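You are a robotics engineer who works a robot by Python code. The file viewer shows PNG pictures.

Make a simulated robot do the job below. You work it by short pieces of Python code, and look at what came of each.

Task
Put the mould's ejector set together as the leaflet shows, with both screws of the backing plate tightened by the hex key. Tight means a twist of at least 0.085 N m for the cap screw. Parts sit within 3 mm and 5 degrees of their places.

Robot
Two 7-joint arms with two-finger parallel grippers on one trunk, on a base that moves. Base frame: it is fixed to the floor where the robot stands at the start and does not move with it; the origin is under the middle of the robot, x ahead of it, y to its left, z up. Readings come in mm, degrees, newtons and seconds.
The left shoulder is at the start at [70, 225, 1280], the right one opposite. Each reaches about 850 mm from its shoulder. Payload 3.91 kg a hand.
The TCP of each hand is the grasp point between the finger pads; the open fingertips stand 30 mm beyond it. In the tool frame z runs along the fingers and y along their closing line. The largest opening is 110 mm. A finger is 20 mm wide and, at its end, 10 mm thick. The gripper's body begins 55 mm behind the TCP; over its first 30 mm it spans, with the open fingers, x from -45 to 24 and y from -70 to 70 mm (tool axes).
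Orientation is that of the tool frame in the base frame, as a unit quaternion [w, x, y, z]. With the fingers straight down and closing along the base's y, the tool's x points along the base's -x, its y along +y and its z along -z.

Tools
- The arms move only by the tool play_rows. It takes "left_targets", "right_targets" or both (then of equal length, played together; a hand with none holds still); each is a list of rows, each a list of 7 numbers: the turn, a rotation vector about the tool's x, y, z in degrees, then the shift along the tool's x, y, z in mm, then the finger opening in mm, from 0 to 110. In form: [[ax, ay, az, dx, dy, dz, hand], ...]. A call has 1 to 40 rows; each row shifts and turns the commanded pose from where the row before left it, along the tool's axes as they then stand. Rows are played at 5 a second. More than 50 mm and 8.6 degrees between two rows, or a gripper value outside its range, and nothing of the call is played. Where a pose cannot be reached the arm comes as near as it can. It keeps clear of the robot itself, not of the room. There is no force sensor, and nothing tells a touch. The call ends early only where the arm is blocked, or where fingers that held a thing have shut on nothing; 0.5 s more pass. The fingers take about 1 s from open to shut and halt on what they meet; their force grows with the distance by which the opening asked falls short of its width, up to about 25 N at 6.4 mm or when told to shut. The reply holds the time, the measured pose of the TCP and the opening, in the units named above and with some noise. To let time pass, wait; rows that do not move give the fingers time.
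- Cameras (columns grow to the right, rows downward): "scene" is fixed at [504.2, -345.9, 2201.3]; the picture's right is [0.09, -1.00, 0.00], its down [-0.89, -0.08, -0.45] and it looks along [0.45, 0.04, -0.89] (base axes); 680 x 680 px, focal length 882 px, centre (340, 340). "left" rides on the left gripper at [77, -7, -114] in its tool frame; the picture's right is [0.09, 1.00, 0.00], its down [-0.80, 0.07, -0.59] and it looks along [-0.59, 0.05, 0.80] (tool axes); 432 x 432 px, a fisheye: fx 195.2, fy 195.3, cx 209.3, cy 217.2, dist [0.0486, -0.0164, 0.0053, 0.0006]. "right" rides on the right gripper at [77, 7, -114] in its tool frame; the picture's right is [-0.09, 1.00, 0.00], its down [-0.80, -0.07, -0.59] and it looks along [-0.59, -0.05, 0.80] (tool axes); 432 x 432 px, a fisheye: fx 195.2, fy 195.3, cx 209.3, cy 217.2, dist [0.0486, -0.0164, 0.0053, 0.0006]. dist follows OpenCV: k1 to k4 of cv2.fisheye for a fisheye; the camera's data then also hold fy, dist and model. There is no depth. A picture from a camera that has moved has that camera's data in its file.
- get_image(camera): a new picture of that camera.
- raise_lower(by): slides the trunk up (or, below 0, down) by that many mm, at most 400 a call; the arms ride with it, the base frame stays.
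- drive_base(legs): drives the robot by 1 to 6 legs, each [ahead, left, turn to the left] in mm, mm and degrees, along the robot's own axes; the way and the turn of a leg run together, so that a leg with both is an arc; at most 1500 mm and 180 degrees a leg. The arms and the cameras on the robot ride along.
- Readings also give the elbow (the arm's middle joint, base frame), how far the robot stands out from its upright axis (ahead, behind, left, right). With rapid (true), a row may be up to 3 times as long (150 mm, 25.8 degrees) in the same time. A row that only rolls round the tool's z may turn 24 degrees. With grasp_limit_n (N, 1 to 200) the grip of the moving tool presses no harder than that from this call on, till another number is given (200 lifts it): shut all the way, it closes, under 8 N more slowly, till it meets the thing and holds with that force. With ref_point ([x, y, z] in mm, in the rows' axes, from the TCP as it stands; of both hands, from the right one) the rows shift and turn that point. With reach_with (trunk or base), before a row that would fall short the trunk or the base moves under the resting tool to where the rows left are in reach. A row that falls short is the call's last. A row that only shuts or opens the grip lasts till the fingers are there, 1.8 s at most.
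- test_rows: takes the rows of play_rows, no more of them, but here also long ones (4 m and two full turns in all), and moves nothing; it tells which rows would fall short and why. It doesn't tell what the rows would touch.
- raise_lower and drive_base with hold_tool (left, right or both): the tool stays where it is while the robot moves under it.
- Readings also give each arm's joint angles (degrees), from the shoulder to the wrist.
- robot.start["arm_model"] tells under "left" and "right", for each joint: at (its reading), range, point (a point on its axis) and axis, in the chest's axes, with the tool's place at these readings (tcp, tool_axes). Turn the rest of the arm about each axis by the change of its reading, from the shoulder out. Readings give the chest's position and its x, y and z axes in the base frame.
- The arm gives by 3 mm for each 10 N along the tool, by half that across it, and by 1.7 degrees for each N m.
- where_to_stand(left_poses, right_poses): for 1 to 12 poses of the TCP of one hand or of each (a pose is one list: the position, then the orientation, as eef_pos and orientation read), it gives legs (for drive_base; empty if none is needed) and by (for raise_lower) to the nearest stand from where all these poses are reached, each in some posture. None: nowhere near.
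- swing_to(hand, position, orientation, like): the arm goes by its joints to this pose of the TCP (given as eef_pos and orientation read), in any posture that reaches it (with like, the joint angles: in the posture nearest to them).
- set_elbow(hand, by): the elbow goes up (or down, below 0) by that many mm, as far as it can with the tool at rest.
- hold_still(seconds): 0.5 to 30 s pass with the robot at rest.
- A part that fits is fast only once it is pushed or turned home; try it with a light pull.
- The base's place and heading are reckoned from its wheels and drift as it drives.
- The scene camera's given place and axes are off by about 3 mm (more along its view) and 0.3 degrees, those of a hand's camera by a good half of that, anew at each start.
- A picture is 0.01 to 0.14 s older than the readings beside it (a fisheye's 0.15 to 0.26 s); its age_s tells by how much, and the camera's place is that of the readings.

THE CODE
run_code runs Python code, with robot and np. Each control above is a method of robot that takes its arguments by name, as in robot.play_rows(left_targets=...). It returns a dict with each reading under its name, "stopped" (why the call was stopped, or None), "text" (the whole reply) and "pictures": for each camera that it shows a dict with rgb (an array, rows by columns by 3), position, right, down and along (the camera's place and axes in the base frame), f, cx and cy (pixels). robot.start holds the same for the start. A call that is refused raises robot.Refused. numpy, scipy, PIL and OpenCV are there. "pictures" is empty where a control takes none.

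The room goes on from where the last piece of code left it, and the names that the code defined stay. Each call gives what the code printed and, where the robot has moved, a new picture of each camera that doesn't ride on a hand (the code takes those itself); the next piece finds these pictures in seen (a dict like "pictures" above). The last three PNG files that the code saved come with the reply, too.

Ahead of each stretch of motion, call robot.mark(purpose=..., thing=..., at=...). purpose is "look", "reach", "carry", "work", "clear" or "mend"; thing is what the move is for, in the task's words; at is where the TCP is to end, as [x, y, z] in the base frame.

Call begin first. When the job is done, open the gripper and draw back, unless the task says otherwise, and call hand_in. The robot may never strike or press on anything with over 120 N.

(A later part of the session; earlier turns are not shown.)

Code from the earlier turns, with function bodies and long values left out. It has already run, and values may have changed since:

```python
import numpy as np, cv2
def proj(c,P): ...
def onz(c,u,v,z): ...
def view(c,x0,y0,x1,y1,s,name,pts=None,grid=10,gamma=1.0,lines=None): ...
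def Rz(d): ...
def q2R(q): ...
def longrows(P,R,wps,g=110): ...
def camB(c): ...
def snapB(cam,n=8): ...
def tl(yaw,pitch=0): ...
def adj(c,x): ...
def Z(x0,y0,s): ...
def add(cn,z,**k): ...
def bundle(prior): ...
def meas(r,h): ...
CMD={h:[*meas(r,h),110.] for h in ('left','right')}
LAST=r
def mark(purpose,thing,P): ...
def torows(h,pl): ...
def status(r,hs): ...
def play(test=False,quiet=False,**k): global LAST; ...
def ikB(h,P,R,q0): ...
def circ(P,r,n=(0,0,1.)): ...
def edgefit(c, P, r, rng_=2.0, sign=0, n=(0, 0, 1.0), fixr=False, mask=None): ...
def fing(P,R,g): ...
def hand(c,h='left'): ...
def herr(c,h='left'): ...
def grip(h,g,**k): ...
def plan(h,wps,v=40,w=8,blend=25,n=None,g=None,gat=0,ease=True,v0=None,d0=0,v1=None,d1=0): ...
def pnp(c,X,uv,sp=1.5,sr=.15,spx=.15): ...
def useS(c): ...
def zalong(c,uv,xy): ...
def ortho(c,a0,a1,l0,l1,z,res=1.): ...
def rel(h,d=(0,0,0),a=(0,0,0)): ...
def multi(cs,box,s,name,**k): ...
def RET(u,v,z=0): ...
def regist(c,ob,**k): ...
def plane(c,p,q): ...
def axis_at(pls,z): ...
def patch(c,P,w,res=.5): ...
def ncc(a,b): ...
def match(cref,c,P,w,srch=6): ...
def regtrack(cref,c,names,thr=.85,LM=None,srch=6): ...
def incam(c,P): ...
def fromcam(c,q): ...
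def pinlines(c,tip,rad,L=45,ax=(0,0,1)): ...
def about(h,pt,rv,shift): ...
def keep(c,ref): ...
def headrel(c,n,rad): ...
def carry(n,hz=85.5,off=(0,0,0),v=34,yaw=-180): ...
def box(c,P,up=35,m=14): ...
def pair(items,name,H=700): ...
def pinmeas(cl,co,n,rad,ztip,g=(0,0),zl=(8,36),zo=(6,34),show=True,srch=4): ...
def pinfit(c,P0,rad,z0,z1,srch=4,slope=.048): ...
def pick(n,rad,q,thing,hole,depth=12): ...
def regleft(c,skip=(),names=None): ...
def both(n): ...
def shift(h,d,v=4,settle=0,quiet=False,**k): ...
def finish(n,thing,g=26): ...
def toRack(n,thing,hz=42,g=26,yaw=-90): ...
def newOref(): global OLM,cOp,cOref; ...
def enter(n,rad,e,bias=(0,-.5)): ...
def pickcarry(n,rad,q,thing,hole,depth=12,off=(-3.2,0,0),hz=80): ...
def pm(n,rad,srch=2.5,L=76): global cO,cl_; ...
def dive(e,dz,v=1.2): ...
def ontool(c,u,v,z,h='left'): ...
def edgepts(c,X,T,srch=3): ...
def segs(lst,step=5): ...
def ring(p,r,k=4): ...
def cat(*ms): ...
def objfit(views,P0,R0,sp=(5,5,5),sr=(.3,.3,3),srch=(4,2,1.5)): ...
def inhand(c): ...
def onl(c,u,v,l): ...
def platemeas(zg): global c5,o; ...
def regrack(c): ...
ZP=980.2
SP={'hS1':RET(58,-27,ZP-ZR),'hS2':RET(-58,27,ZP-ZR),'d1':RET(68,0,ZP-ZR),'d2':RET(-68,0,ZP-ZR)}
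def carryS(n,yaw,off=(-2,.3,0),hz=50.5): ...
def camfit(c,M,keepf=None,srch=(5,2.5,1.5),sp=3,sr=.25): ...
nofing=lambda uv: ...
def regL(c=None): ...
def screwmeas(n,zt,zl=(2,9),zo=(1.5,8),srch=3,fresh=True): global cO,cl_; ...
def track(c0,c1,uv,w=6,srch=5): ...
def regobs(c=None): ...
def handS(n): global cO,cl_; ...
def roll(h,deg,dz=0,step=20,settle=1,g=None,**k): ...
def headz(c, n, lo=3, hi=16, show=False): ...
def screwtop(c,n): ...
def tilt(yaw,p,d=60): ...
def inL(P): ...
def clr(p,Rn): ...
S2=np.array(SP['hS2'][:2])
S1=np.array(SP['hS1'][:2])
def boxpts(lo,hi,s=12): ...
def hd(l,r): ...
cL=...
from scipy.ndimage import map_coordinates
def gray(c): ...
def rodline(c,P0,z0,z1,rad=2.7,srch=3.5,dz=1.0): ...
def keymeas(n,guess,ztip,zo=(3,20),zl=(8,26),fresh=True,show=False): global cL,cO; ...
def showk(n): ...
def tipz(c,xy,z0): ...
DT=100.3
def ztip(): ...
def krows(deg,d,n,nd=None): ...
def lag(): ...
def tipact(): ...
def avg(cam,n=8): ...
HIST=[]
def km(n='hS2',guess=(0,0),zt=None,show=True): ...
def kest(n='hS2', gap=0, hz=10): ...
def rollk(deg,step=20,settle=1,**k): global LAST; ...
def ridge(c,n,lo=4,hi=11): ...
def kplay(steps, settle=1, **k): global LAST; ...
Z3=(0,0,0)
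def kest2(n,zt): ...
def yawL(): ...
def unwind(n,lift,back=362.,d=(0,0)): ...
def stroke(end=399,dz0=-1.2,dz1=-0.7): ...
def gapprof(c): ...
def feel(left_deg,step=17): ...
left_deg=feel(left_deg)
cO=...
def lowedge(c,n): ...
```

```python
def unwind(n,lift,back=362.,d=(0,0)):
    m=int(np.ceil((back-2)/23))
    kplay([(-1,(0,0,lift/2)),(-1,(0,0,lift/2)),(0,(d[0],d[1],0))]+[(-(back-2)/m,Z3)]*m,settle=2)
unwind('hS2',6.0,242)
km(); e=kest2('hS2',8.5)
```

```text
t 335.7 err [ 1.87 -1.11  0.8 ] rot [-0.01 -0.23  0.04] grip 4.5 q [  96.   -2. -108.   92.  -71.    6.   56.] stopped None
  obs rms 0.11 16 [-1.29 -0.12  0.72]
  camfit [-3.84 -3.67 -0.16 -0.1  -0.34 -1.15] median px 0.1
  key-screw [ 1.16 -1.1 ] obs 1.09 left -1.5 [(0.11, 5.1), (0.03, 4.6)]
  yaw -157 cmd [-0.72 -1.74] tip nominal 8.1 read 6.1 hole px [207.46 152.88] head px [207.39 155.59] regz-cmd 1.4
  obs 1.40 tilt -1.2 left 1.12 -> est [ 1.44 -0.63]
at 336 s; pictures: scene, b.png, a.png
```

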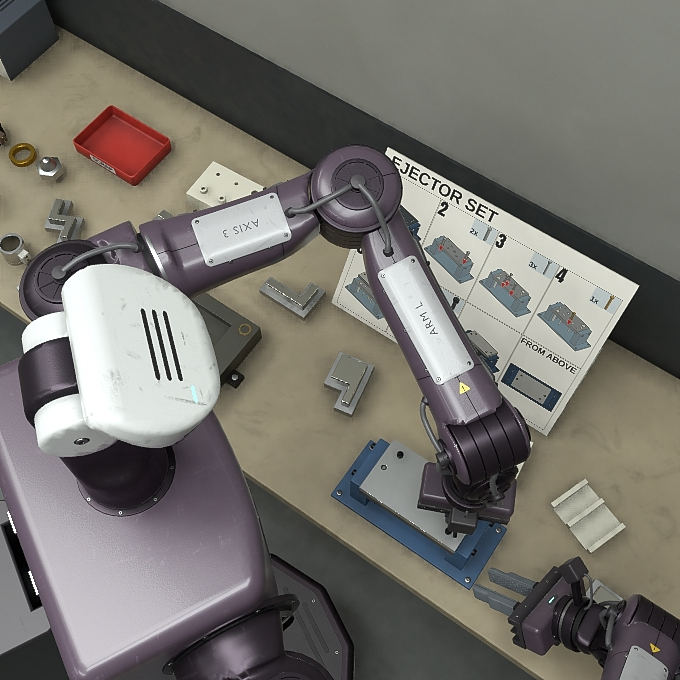

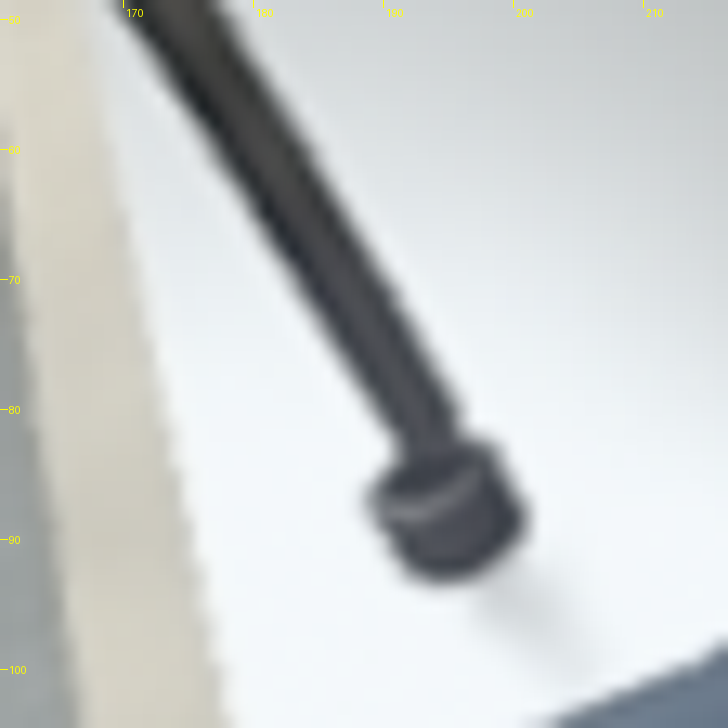

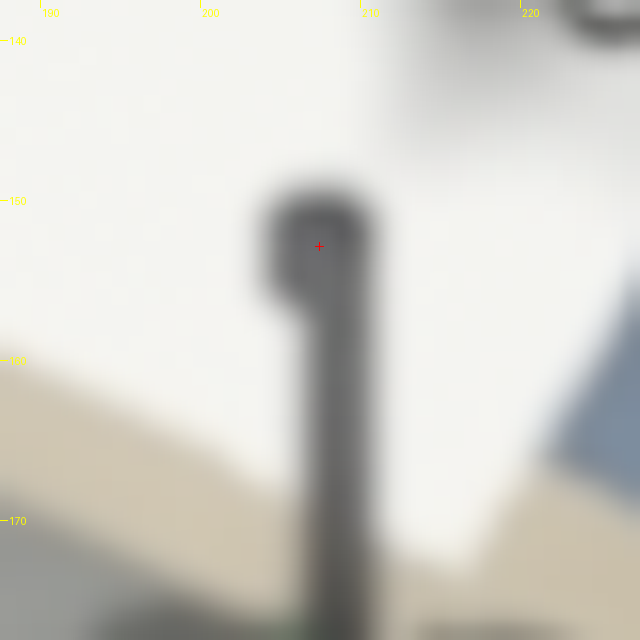

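```python
def settle_in(n,e,hz,depth=3.0,tol=0.65,tries=3):
    # centre the tip above the head, then lower it into the socket
    for i in range(tries):
        e=e-np.array([-0.1,0])
        if np.linalg.norm(e)<tol: break
        kplay([(0,(-0.4*e[0],-0.4*e[1],-0.25 if i==0 else 0))]*2)
        km(n,show=False); e=kest2(n,ztip()-ZP)
    else:
        print('not centred'); return False
    dz=hz-depth-(ztip()-ZP)
    kplay([(0,(-0.5*e[0],-0.5*e[1],dz/4))]+[(0,(0,0,dz/4))]*3)
    km(n); kest2(n,hz); return True
settle_in('hS2',e,6.2)
```

```text
t 336.5 err [-0.46 -2.03  3.6 ] rot [ 0.1  -0.24  0.38] grip 4.5 q [  98.   -3. -109.   93.  -70.    7.   57.] stopped None
  obs rms 0.12 16 [-1.26 -0.16  0.55]
  camfit [-3.83 -1.97 -0.45  0.08 -0.52  0.13] median px 0.09
  key-screw [ 0.96 -0.5 ] obs 0.93 left -0.89 [(0.1, 5.1), (0.02, 4.6)]
  yaw -157 cmd [-1.95 -1.24] tip nominal 7.6 read 8.4 hole px [207.93 153.27] head px [207.9  155.95] regz-cmd 1.5
  obs 1.22 tilt -1.1 left 0.52 -> est [ 1.22 -0.05]
t 337.2 err [ 0.43 -1.36  2.3 ] rot [ 0.1  -0.24  0.27] grip 4.5 q [  98.   -3. -109.   93.  -70.    7.   57.] stopped None
  obs rms 0.1 16 [-1.29 -0.24  0.87]
  camfit [-4.65 -1.55 -0.98  0.06 -0.44  0.06] median px 0.09
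  key-screw [-1.23 -0.04] obs -1.23 left 0.53 [(0.12, 5.1), (0.02, 4.6)]
  yaw -157 cmd [-3.01 -1.2 ] tip nominal 7.6 read 7.1 hole px [209.22 152.2 ] head px [209.22 154.86] regz-cmd 0.5
  obs -0.90 tilt -1.2 left -1.03 -> est [-0.96  0.71]
t 337.9 err [-0.   -2.25  2.1 ] rot [ 0.1  -0.24  0.27] grip 4.5 q [  98.   -3. -109.   93.  -70.    7.   57.] stopped None
  obs rms 0.12 16 [-1.35 -0.19  0.93]
  camfit [-4.35 -1.2  -3.08  0.03 -0.44  0.1 ] median px 0.09
  key-screw [-1.32 -0.56] obs -1.36 left 0.11 [(0.1, 5.1), (0.03, 4.5)]
  yaw -157 cmd [-2.32 -1.77] tip nominal 7.6 read 6.9 hole px [208.85 151.86] head px [208.83 154.5 ] regz-cmd 0.8
  obs -1.06 tilt -1.1 left -0.57 -> est [-1.07  0.17]
not centred
at 338 s; pictures: scene
```

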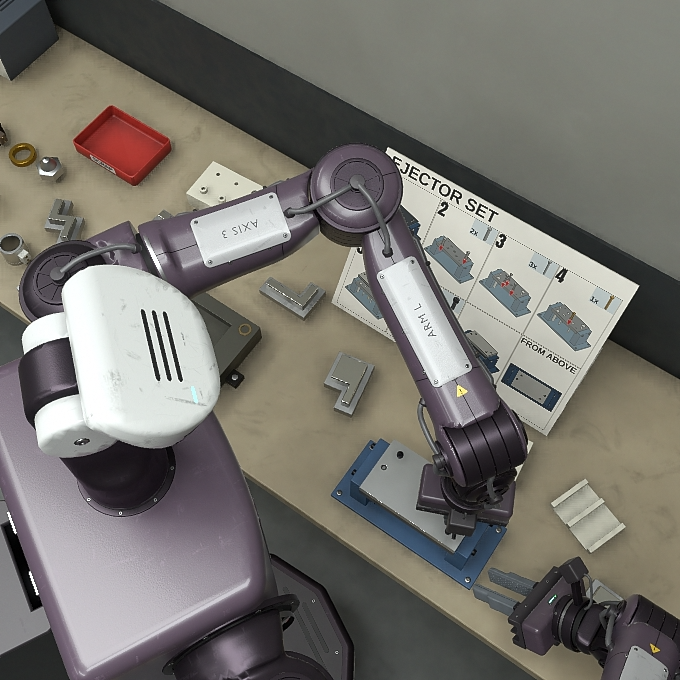

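```python
kplay([(0,(0.35,0,-0.6)),(0,(0,0,-0.7))])
km(show=False); e=kest2('hS2',6.5)
if np.linalg.norm(e)<0.65:
    kplay([(0,(0,0,-1.0))]*3); km(); e=kest2('hS2',6.2)
```

```text
t 338.6 err [ 1.54 -2.56  3.8 ] rot [ 0.1  -0.24  0.27] grip 4.5 q [  98.   -3. -109.   93.  -70.    7.   57.] stopped None
  obs rms 0.11 16 [-1.23 -0.21  0.78]
  camfit [-4.7  -3.23  1.19  0.03 -0.34  0.06] median px 0.09
  key-screw [-0.26 -1.21] obs -0.34 left -0.96 [(0.09, 5.1), (0.03, 4.5)]
  yaw -157 cmd [-1.97 -1.77] tip nominal 6.3 read 7.3 hole px [207.93 152.16] head px [207.88 154.83] regz-cmd 2.6
  obs -0.14 tilt -0.8 left 0.53 -> est [-0.09 -0.62]
t 339.5 err [ 1.25 -1.23  2.8 ] rot [ 0.1  -0.24  0.27] grip 4.5 q [  98.   -3. -110.   93.  -70.    7.   57.] stopped None
  obs rms 0.12 17 [-1.45 -0.33  0.89]
  camfit [-5.22 -1.61 -0.37  0.03 -0.49  0.07] median px 0.09
  key-screw [-0.47 -1.23] obs -0.56 left -0.87 [(0.09, 5.2), (0.03, 4.5)]
  yaw -157 cmd [-1.97 -1.77] tip nominal 3.3 read 3.3 hole px [207.97 152.93] head px [207.93 155.65] regz-cmd 2.6
  obs -0.35 tilt -0.8 left 0.48 -> est [-0.3  -0.65]
at 340 s; pictures: scene, b.png, a.png
```

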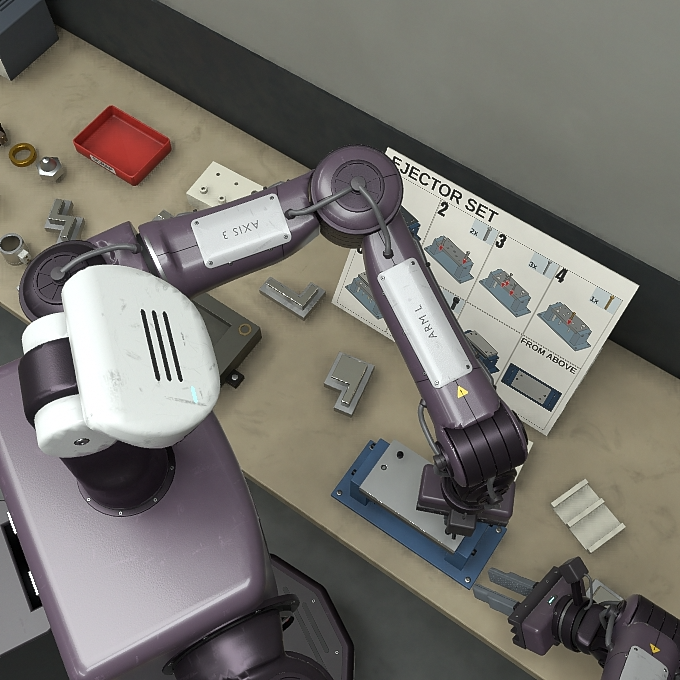

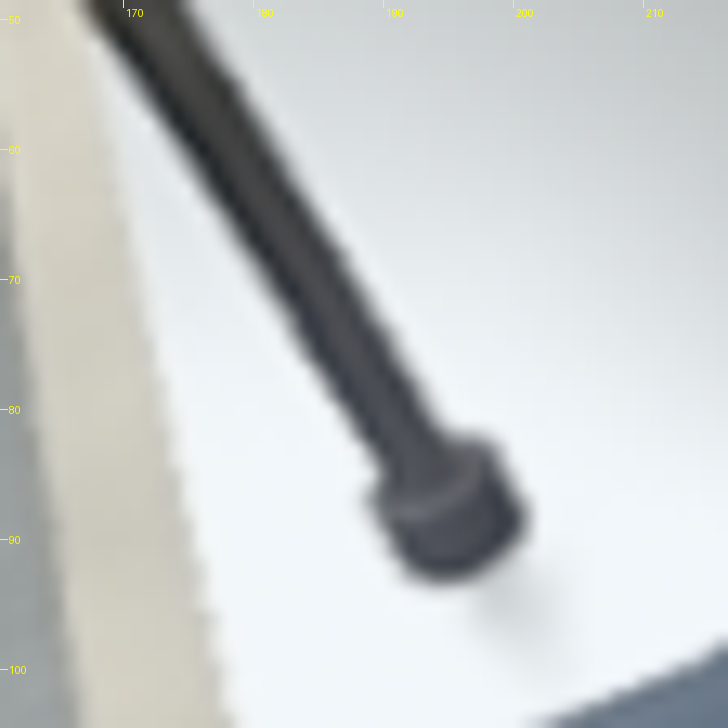

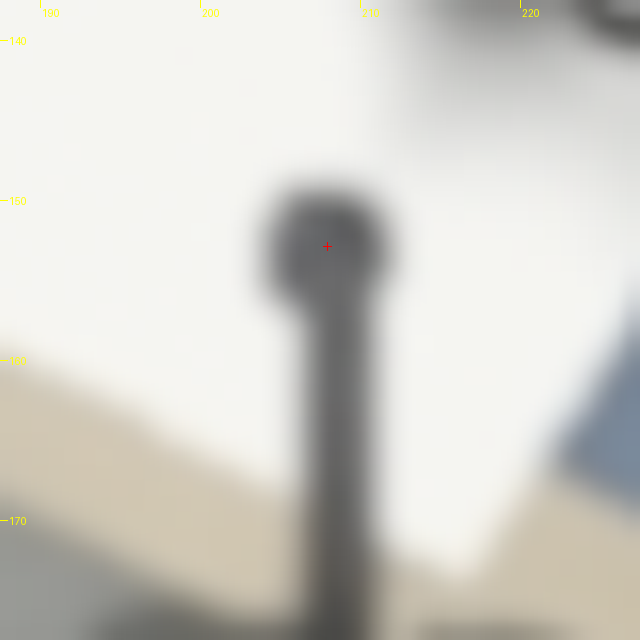

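```python
kplay([(5,(0.3,0.3,-0.8))]*2,settle=0)
print(gapprof(snapB('left')))
if LAST['left_grip_width']<4.75: left_deg=feel(100,20)
cO=regobs(); print(ridge(cO,'hS2'),lowedge(cO,'hS2'),yawL())
view(snapB('left'),180,140,240,245,8,'a.png',gamma=0.6)
```

```text
t 340.3 err [0.02 0.29 4.2 ] rot [-0.16 -0.32  0.3 ] grip 4.5 q [  98.   -3. -111.   93.  -68.    7.   48.] stopped None
[59 55 44 29 23 48 81 94 80 48 25 26 35]
t 341.0 err [ 1.16 -1.77  4.2 ] rot [-0.11 -0.33 -0.03] grip 4.5 q [ 102.   -4. -114.   94.  -64.   10.   30.] stopped None
   left 80 [55 48 37 26 25 50 84 97 82 50 27 28 36]
t 341.7 err [ 1.92 -0.91  3.3 ] rot [-0.01 -0.26  0.37] grip 4.5 q [ 104.   -5. -116.   95.  -61.   12.   11.] stopped None
   left 60 [ 47  38  32  28  31  58  93 105  86  51  27  27  34]
t 342.4 err [ 0.75 -0.31  5.  ] rot [0.07 0.09 0.18] grip 4.5 q [ 108.   -7. -119.   96.  -57.   14.   -6.] stopped None
   left 40 [44 39 37 36 32 28 23 19 20 24 30 35 40]
  obs rms 0.1 15 [-1.51  0.1   1.02]
(np.float64(6.55), np.float64(12.3)) 0.45 132.99999999999997
at 342 s; pictures: scene, a.png
```

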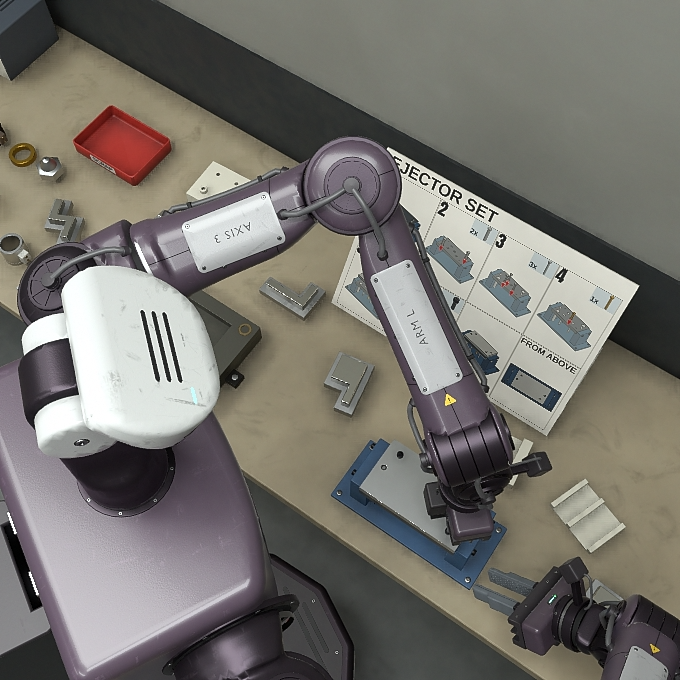

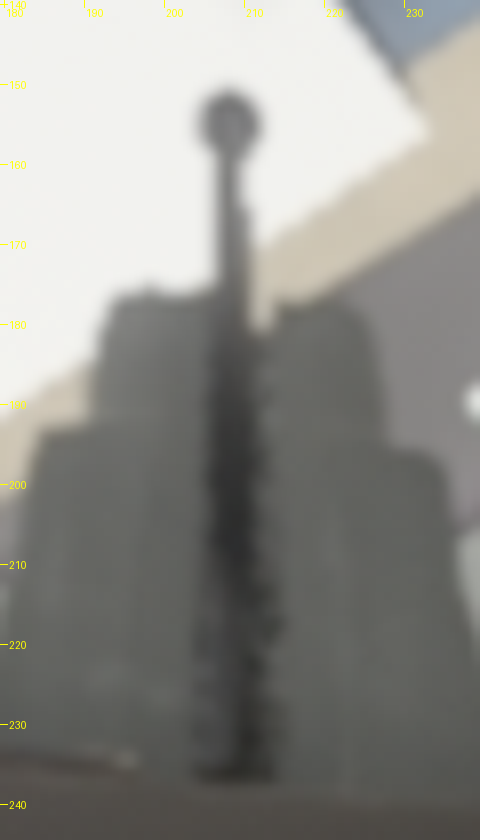

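```python
def feel(left_deg,step=17):
    while left_deg>1:
        a=min(step,left_deg); left_deg-=a
        kplay([(a/2,Z3)]*2,settle=0)
        w=LAST['left_grip_width']; gp=gapprof(snapB('left')); print('   left',left_deg,gp)
        if w>4.65 or (gp.max()>70 and gp[6]<0.6*gp.max()): break
    return left_deg
left_deg=feel(60,20)
cO=regobs(); print(ridge(cO,'hS2'),lowedge(cO,'hS2'),yawL())
view(snapB('left'),180,140,240,245,8,'a.png',gamma=0.6)
```

```text
t 343.3 err [ 1.96 -1.15  4.4 ] rot [-0.08  0.09  0.47] grip 4.5 q [ 110.   -8. -122.   97.  -53.   16.  -25.] stopped None
   left 40 [ 35  25  21  24  28  54  88 100  83  51  30  28  32]
t 344.0 err [ 1.54 -1.18  4.3 ] rot [0.19 0.12 0.32] grip 4.5 q [ 113.   -9. -124.   97.  -50.   17.  -42.] stopped None
   left 20 [ 32  21  16  18  30  72 119 136 114  68  31  23  27]
t 344.7 err [ 0.74 -2.01  4.7 ] rot [ 0.11  0.04 -0.04] grip 4.5 q [ 113.   -9. -125.   97.  -50.   18.  -62.] stopped None
   left 0 [ 27  20  23  30  44  97 161 187 158  95  40  19  22]
  obs rms 0.14 16 [-1.41  0.11  1.04]
(np.float64(6.35), np.float64(17.3)) 0.35 72.99999999999999
at 345 s; pictures: scene, a.png
```

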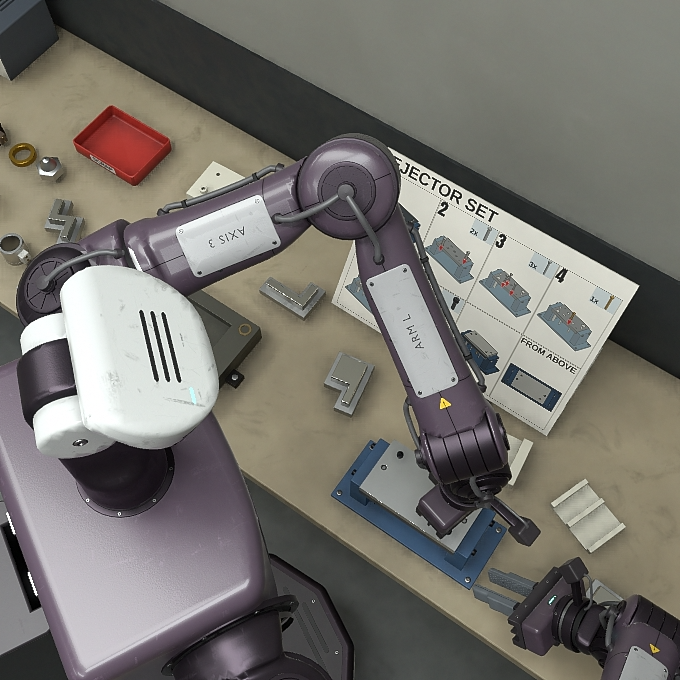

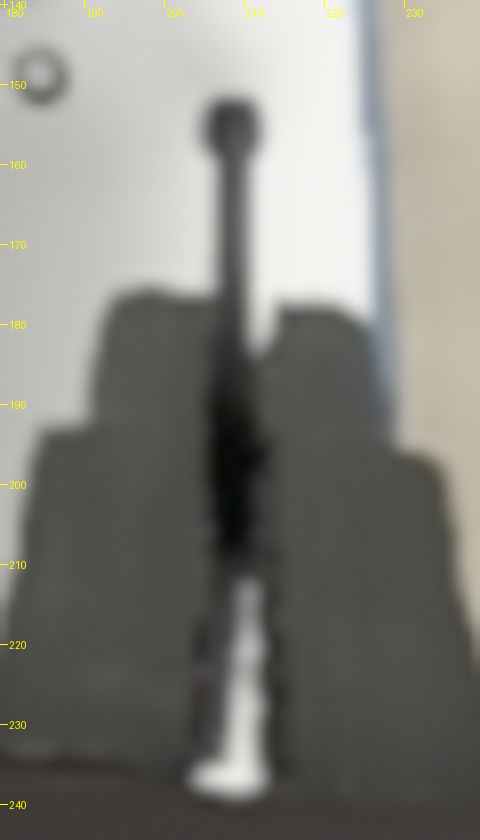

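```python
left_deg=feel(112,19)
cO=regobs(); print(ridge(cO,'hS2'),lowedge(cO,'hS2'),yawL())
view(snapB('left'),180,140,240,245,8,'a.png',gamma=0.6)
```

```text
t 345.4 err [ 1.42 -0.37  4.3 ] rot [0.09 0.14 0.26] grip 4.5 q [ 113.   -9. -125.   98.  -49.   18.  -81.] stopped None
   left 93 [ 24  23  27  34  40  63  97 109  90  52  19   9  13]
t 346.3 err [-0.32 -1.29  2.9 ] rot [0.11 0.12 0.11] grip 4.5 q [ 113.  -10. -125.   97.  -48.   18. -100.] stopped None
   left 74 [ 21  20  23  28  35  64 104 118  99  59  24  13  18]
t 347.0 err [-0.32 -0.9   2.  ] rot [ 0.25  0.2  -0.29] grip 5.0 q [ 114.  -10. -126.   97.  -47.   18. -118.] stopped None
   left 55 [28 26 23 23 25 30 48 72 75 51 23 17 22]
  obs rms 0.1 16 [-0.99 -0.1   0.99]
(np.float64(6.4), np.float64(10.0)) 0.45 15.999999999999988
at 347 s; pictures: scene, a.png
```

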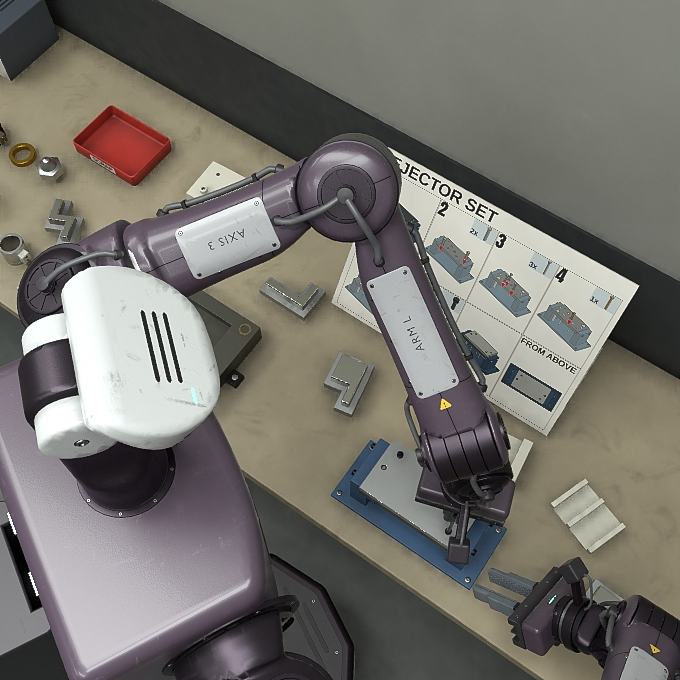

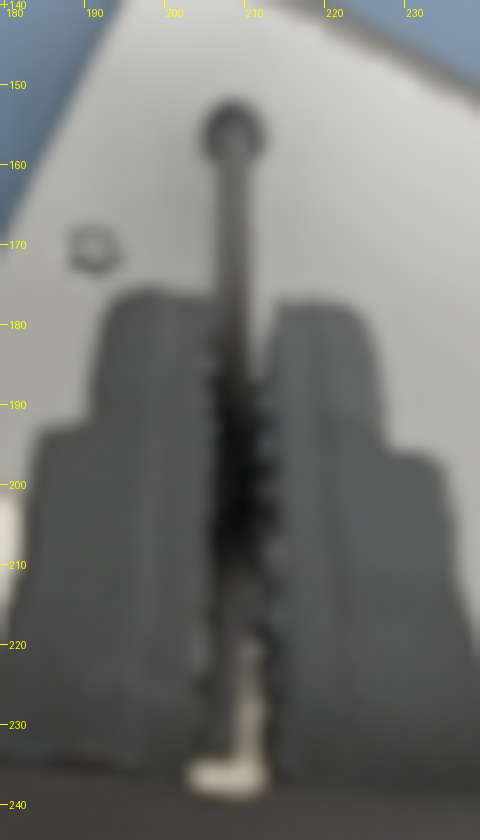

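```python
kplay([(3,Z3)]*2,settle=1)
km(); kest2('hS2',6); print(gapprof(cL))
view(cL,180,140,240,245,8,'a.png',gamma=0.6)
```

```text
t 348.1 err [ 1.07 -1.08  2.3 ] rot [ 0.02  0.11 -0.27] grip 5.7 q [ 112.   -9. -124.   97.  -50.   17. -126.] stopped None
  obs rms 0.13 17 [-1.25 -0.55  0.79]
  camfit [ 3.77  1.89 -0.26  0.04 -0.01 -0.  ] median px 0.1
  key-screw [ 0.23 -0.12] obs 0.22 left 0.18 [(0.09, 5.3), (0.04, 4.4)]
  yaw 10 cmd [3.11 1.2 ] tip nominal 1.7 read 1.2 hole px [208.85 154.77] head px [208.81 157.6 ] regz-cmd 1.7
  obs -0.00 tilt 0.7 left -0.57 -> est [ 0.03 -0.57]
[ 50  92 114  98  56  23  23  27  27  22  17  18  23]
at 348 s; pictures: scene, b.png, a.png
```

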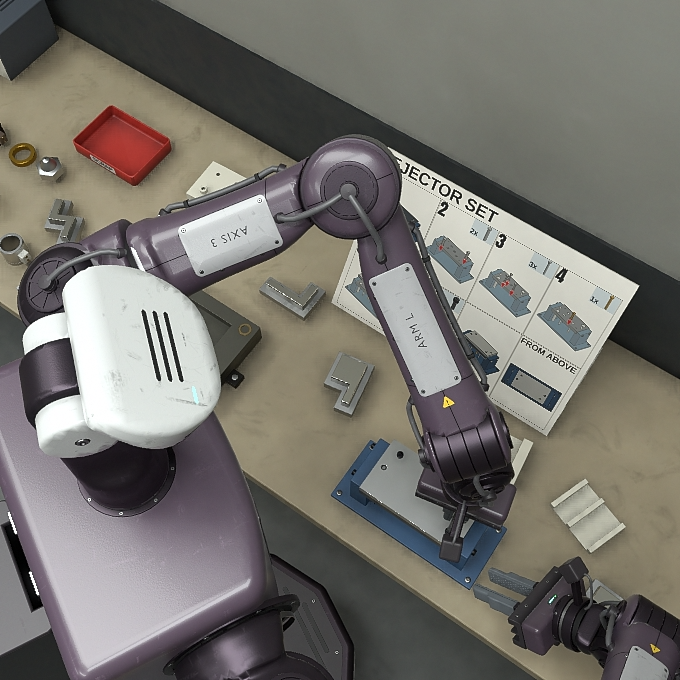

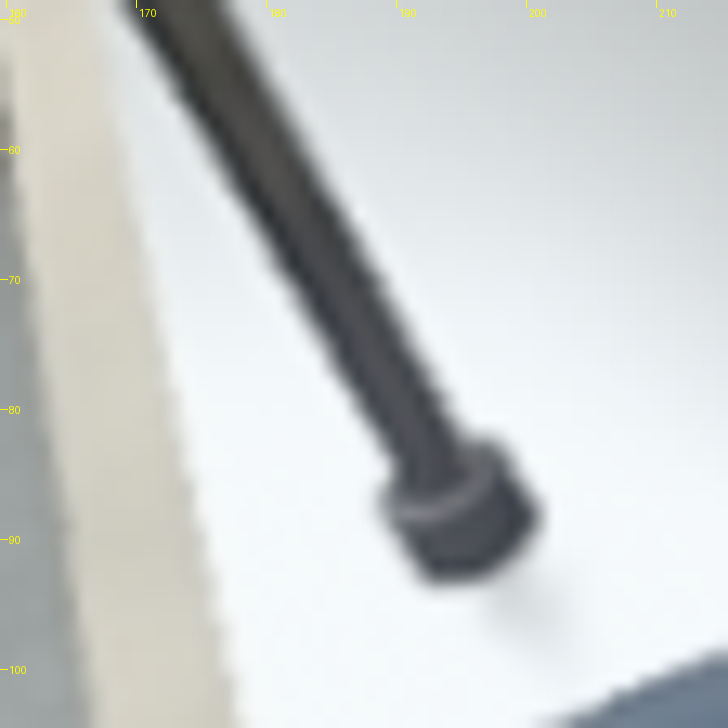

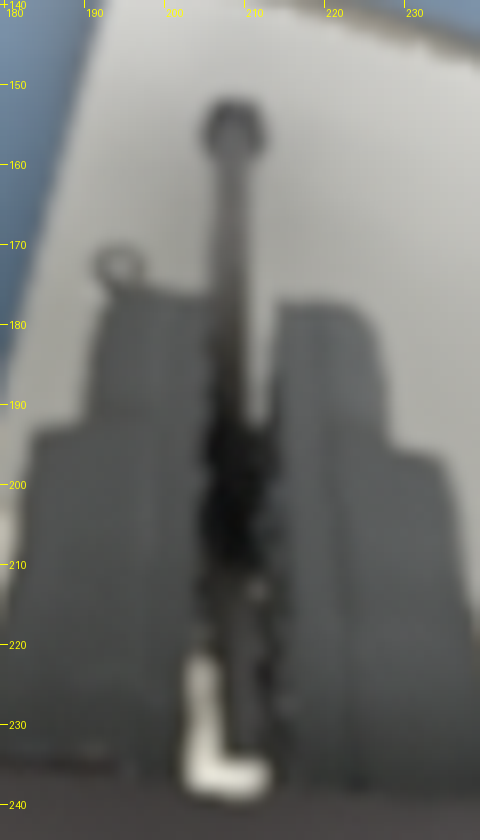

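```python
mark('carry','hex key',np.r_[S1+[3.5,-1],ZP+16+DT])
kplay([(-4,Z3),(-3.5,Z3),(0,(0,0,3)),(0,(0,0,5)),(0,(0,0,5))],settle=2)
km(); e=kest2('hS2',ztip()-ZP); print(gapprof(cL), ridge(cO,'hS2'),lowedge(cO,'hS2'),headz(cO,'hS2',hi=9))
tz=tipz(cO,S2+e,ztip()+1); print('tip',tz-ZP, 'tip px',proj(cL,[*(S2+e),tz]))
Ph,Rh=hand(cL,'left'); print(Rh.T@(np.r_[S2+e,tz]-Ph))
```

```text
t 350.1 err [ 0.9  -1.44  2.7 ] rot [0.13 0.1  0.06] grip 4.5 q [ 112.   -8. -122.   97.  -53.   18. -120.] stopped None
  obs rms 0.15 17 [-1.52 -0.28  0.78]
  camfit [ 2.79  1.4  -1.6   0.15  0.01  0.01] median px 0.1
  key-screw [-0.6  -0.27] obs -0.61 left 0.03 [(0.06, 5.2), (0.04, 4.6)]
  yaw 17 cmd [2.97 1.5 ] tip nominal 14.7 read 14.6 hole px [208.81 152.  ] head px [208.79 154.56] regz-cmd 1.8
  obs -0.70 tilt 0.4 left -0.50 -> est [-0.65 -0.73]
[ 23  18  18  22  29  57  93 108  90  54  21  10  15] (np.float64(6.3), np.float64(21.9)) 0.2 5.8
tip 15.69999999999618 tip px [208.39 155.38]
[  4.13  -0.3  101.12]
at 350 s; pictures: scene, b.png, a.png
```

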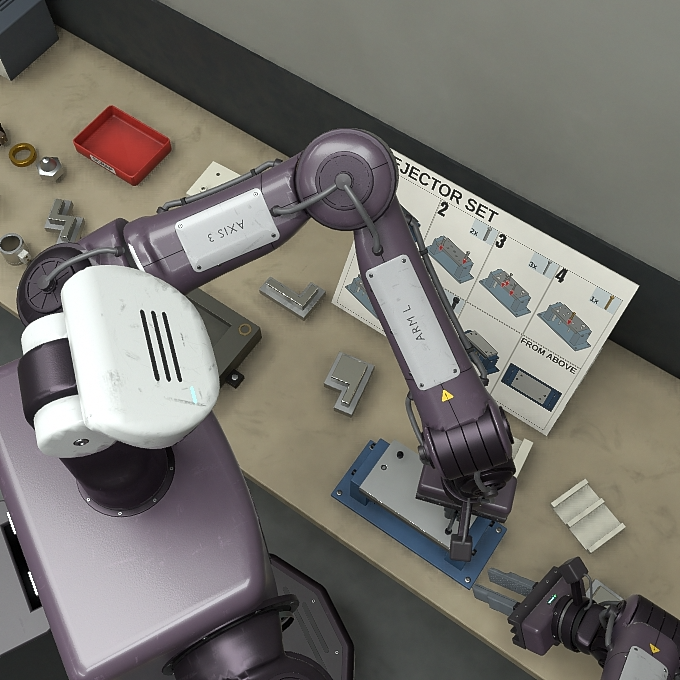

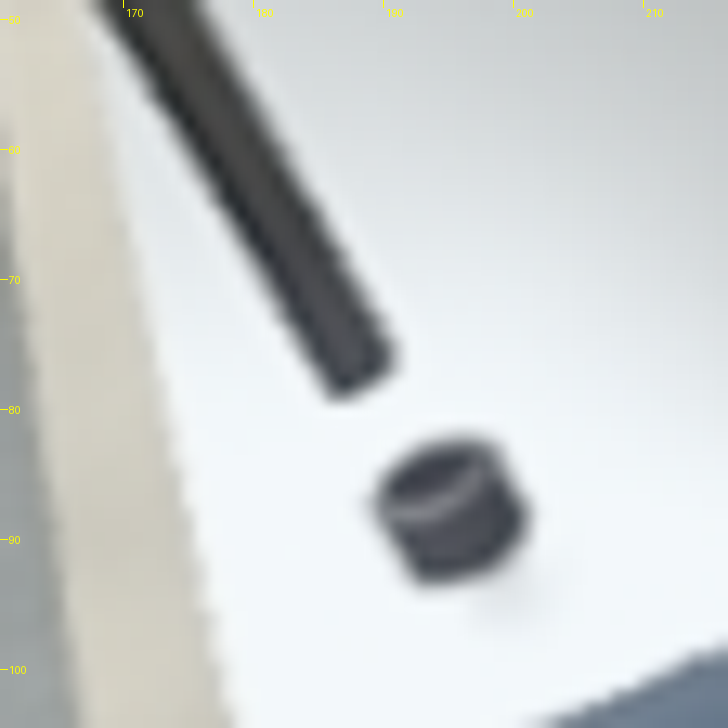

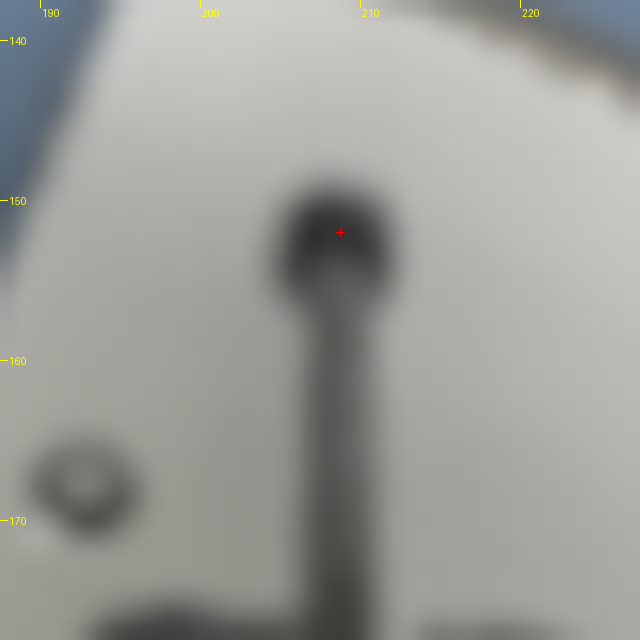

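```python
EX=np.array([2.0,-0.5,0]); TPX=(208.39,155.38)
def ktest(steps):
    P,R,g=CMD['left']; rows=[]
    for a,d in steps:
        t=R.T@np.array(d,float); rows.append([0,0,float(a),*[float(x) for x in t],g]); R=R@Rz(a)
    return robot.test_rows(left_targets=rows,ref_point=[float(x) for x in EX])['text'][:330]
D=np.r_[S1-S2+[0.5,0.3],1.0]
y0=yawL()-360; print(y0)
for ys in (-20,-30,-40,-50,-60):
    back=ys-y0-68
    st=[(-8.5,D/8)]*8+[(-back/11,Z3)]*11
    print(ys,ktest(st))
    print('    +',ktest(st+[(362/16,Z3)]*16))
```

```text
-342.5
-20 left hand would fall short: row 19 (row 19: joint 5, 7 at its end (1 is at the shoulder); short by 1.0 mm and 11.0 degrees; another posture of the arm reaches the last pose; with reach_with the robot looks for a place from which the rows are in reach)
    + left hand would fall short: row 19, 20 (row 19: joint 5, 7 at its end (1 is at the shoulder); short by 1.0 mm and 11.0 degrees; another posture of the arm reaches the last pose; with reach_with the robot looks for a place from which the rows are in reach)
-30 every row is in reach
    + every row is in reach
-40 every row is in reach
    + every row is in reach
-50 every row is in reach
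    + left hand would fall short: row 35 (row 35: joint 3, 7 at its end (1 is at the shoulder); short by 1.0 mm and 12.0 degrees; another posture of the arm reaches the last pose; with reach_with the robot looks for a place from which the rows are in reach)
-60 every row is in reach
    + left hand would fall short: row 35 (row 35: joint 3, 7 at its end (1 is at the shoulder); short by 1.0 mm and 22.0 degrees; another posture of the arm reaches the last pose; with reach_with the robot looks for a place from which the rows are in reach)
at 350 s; pictures: scene
```

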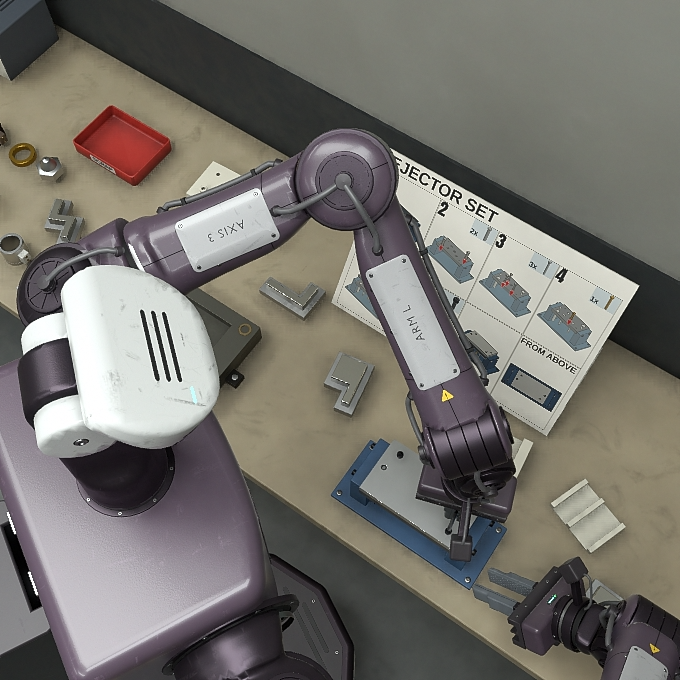

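```python
w=np.array([1,2,3,3.5,3.5,3.5,3,2,1,0.4]); w/=w.sum()
zz=[2,1.5,0,0,0,0,0,-0.8,-1.0,-0.7]
back=-35-y0-85
st=[(-8.5,[D[0]*f,D[1]*f,z]) for f,z in zip(w,zz)]+[(-back/10,Z3)]*10
kplay(st,settle=2)
def kest3(n):
    S=np.array(SP[n][:2]); Ph,Rh=hand(cL,'left'); zt=Ph[2]-101.1
    e=onz(cL,*TPX,zt)[:2]-S; print('  left-only',e,'tip z %.1f'%(zt-ZP)); return e
cO=regobs(); cL=regL(); e3=kest3('hS1'); showk('hS1'); e=kest2('hS1',ztip()-ZP+1); print(ridge(cO,'hS1',6,13))
```

```text
t 354.6 err [ 1.48 -0.74  2.9 ] rot [-0.13  0.22  0.18] grip 4.5 q [  97.   23. -108.  113.  -74.    0.  172.] stopped None
  obs rms 0.13 17 [-1.28 -0.14  0.99]
  camfit [ 2.06 -1.06 -0.39  0.09 -0.13 -0.62] median px 0.07
  left-only [0.36 1.12] tip z 17.6
  obs 1.28 tilt 0.3 left 1.15 -> est [1.37 0.43]
(np.float64(10.15), np.float64(9.3))
at 355 s; pictures: scene, b.png, a.png
```

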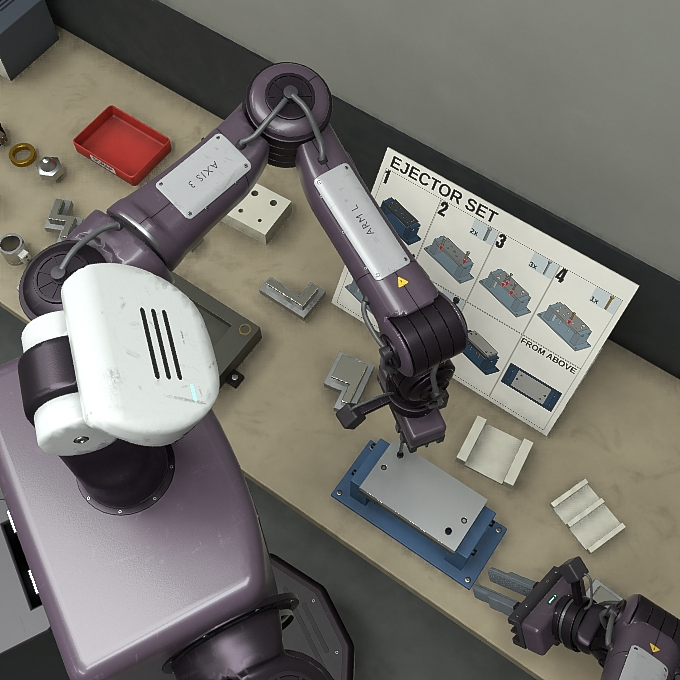

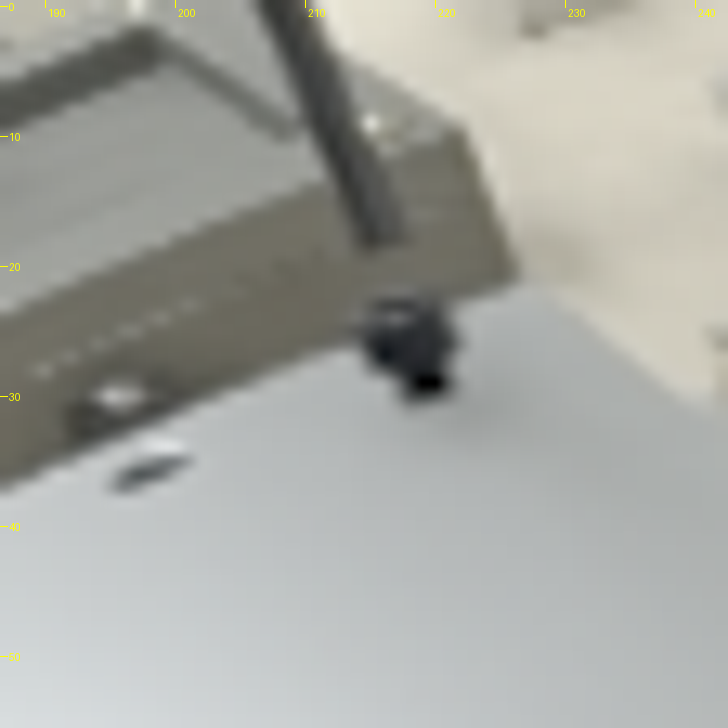

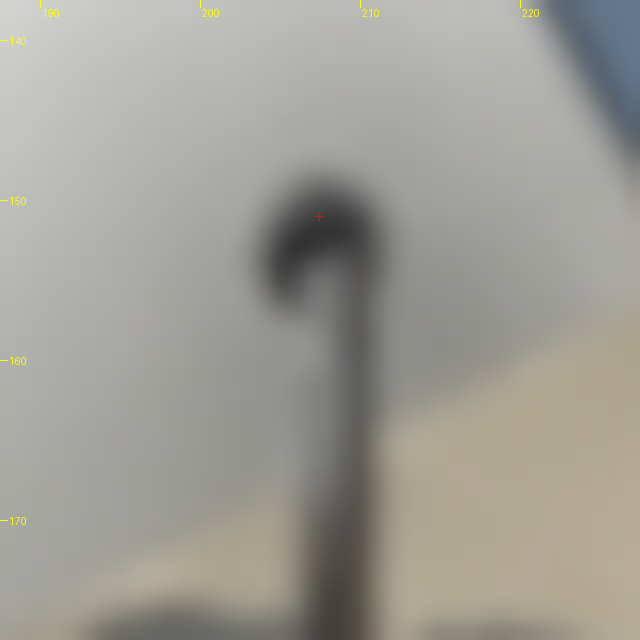

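```python
mark('work','cap screw',np.r_[CMD['left'][0][:2],ZP+6+DT])
def chk(n,show=True):
    global cO,cL
    cO=regobs(); cL=regL(); e3=kest3(n); e=kest2(n,max(ztip()-ZP+1,HZ))
    P=CMD['left'][0]; S=np.array(SP[n][:2])
    print('  yaw %.0f cmd'%yawL(),P[:2]-S,'nominal %.1f regz-cmd %.1f'%(ztip()-ZP,hand(cL,'left')[0][2]-P[2]),'hole px',proj(cL,[*S,ZP]))
    HIST.append((n,yawL(),P.copy(),e,cO,cL))
    if show: showk(n)
    return 0.65*e+0.35*e3
HZ=10
kplay([(0,(-0.45,-0.25,-1.3))]*2+[(0,(0,0,-1.3))]*2)
e=chk('hS1'); print(e)
```

```text
t 355.8 err [ 0.56 -0.47  2.5 ] rot [-0.04  0.16  0.34] grip 4.5 q [  96.   22. -108.  112.  -73.   -0.  172.] stopped None
  obs rms 0.13 17 [-1.32 -0.06  0.92]
  camfit [ 3.65 -1.28  0.04  0.17  0.    0.21] median px 0.11
  left-only [-0.04  0.07] tip z 12.4
  obs 1.34 tilt -0.9 left -0.00 -> est [ 1.21 -0.86]
  yaw -35 cmd [ 2.73 -0.52] nominal 10.5 regz-cmd 2.7 hole px [208.36 152.18]
[ 0.78 -0.54]
at 356 s; pictures: scene, b.png, a.png
```

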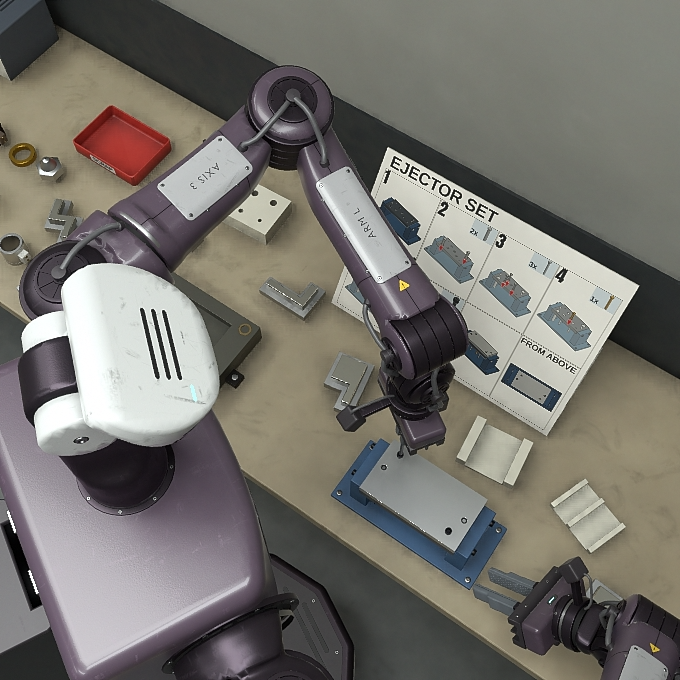

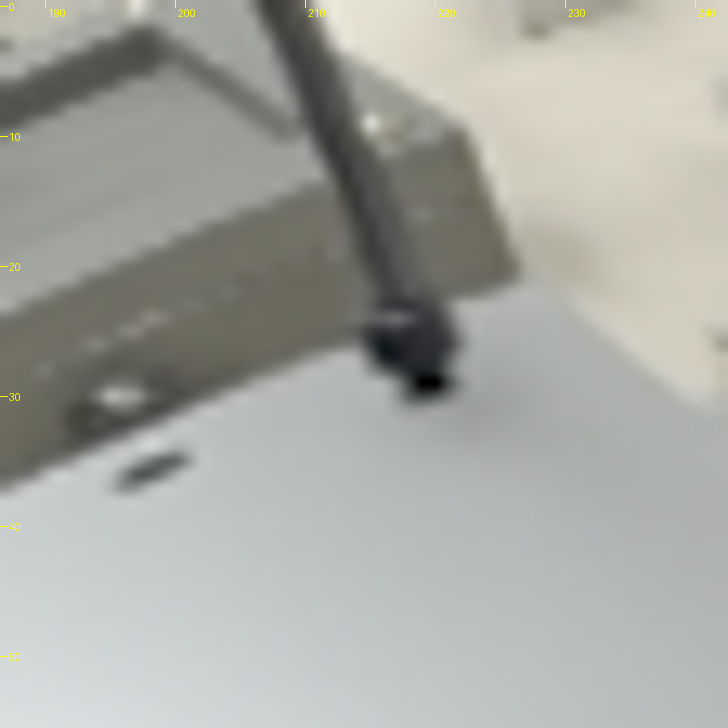

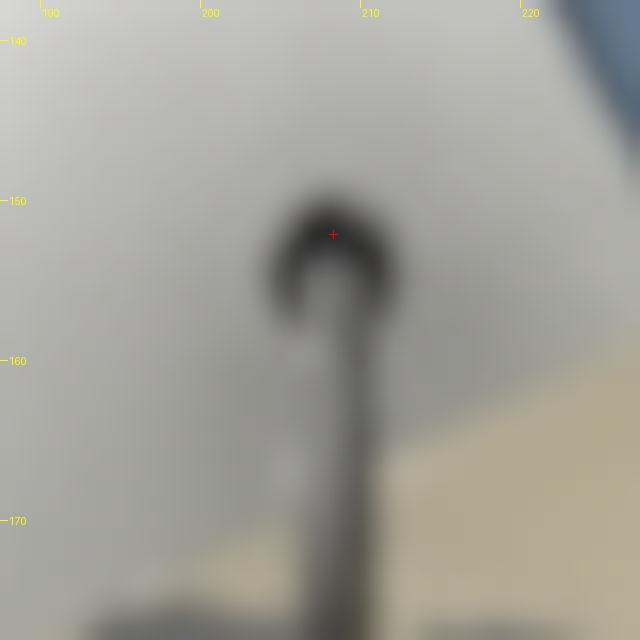

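```python
def obsS1(tilt=0.4):
    o,sd=rodline(cO,S1,ZP+22,ZP+36,dz=1,srch=2.0)
    return round(float(np.median(o[:,1]-np.radians(tilt)*(o[:,0]-ZP-HZ))),2)
print(obsS1(), rodline(cO,S1,ZP+0.5,ZP+2.6,rad=3,dz=0.7,srch=1)[0].T[1],rodline(cO,S1,ZP+5.5,ZP+7.1,rad=4.7,dz=0.5,srch=1)[0].T[1])
kplay([(2,(-0.25,0.15,-0.9))]+[(5,(0,0,-0.8))]*3)
e=chk('hS1'); print(obsS1())
```

```text
0.96 [-0.06 -0.06 -0.01 -0.01] [-0.12 -0.    0.05  0.05]
t 357.0 err [ 0.77 -0.51  3.8 ] rot [ 0.01 -0.16  0.15] grip 4.5 q [  98.   22. -110.  113.  -71.   -0.  156.] stopped None
  obs rms 0.14 17 [-1.47 -0.21  0.96]
  camfit [ -0.46 -13.33   0.66   2.69  -0.11   2.32] median px 0.12
  left-only [-0.69 -0.08] tip z 8.9
  obs -0.32 tilt 0.4 left -0.65 -> est [-0.41 -0.52]
  yaw -52 cmd [ 2.18 -0.9 ] nominal 7.2 regz-cmd 2.5 hole px [208.63 153.55]
-0.33
at 357 s; pictures: scene, b.png, a.png
```

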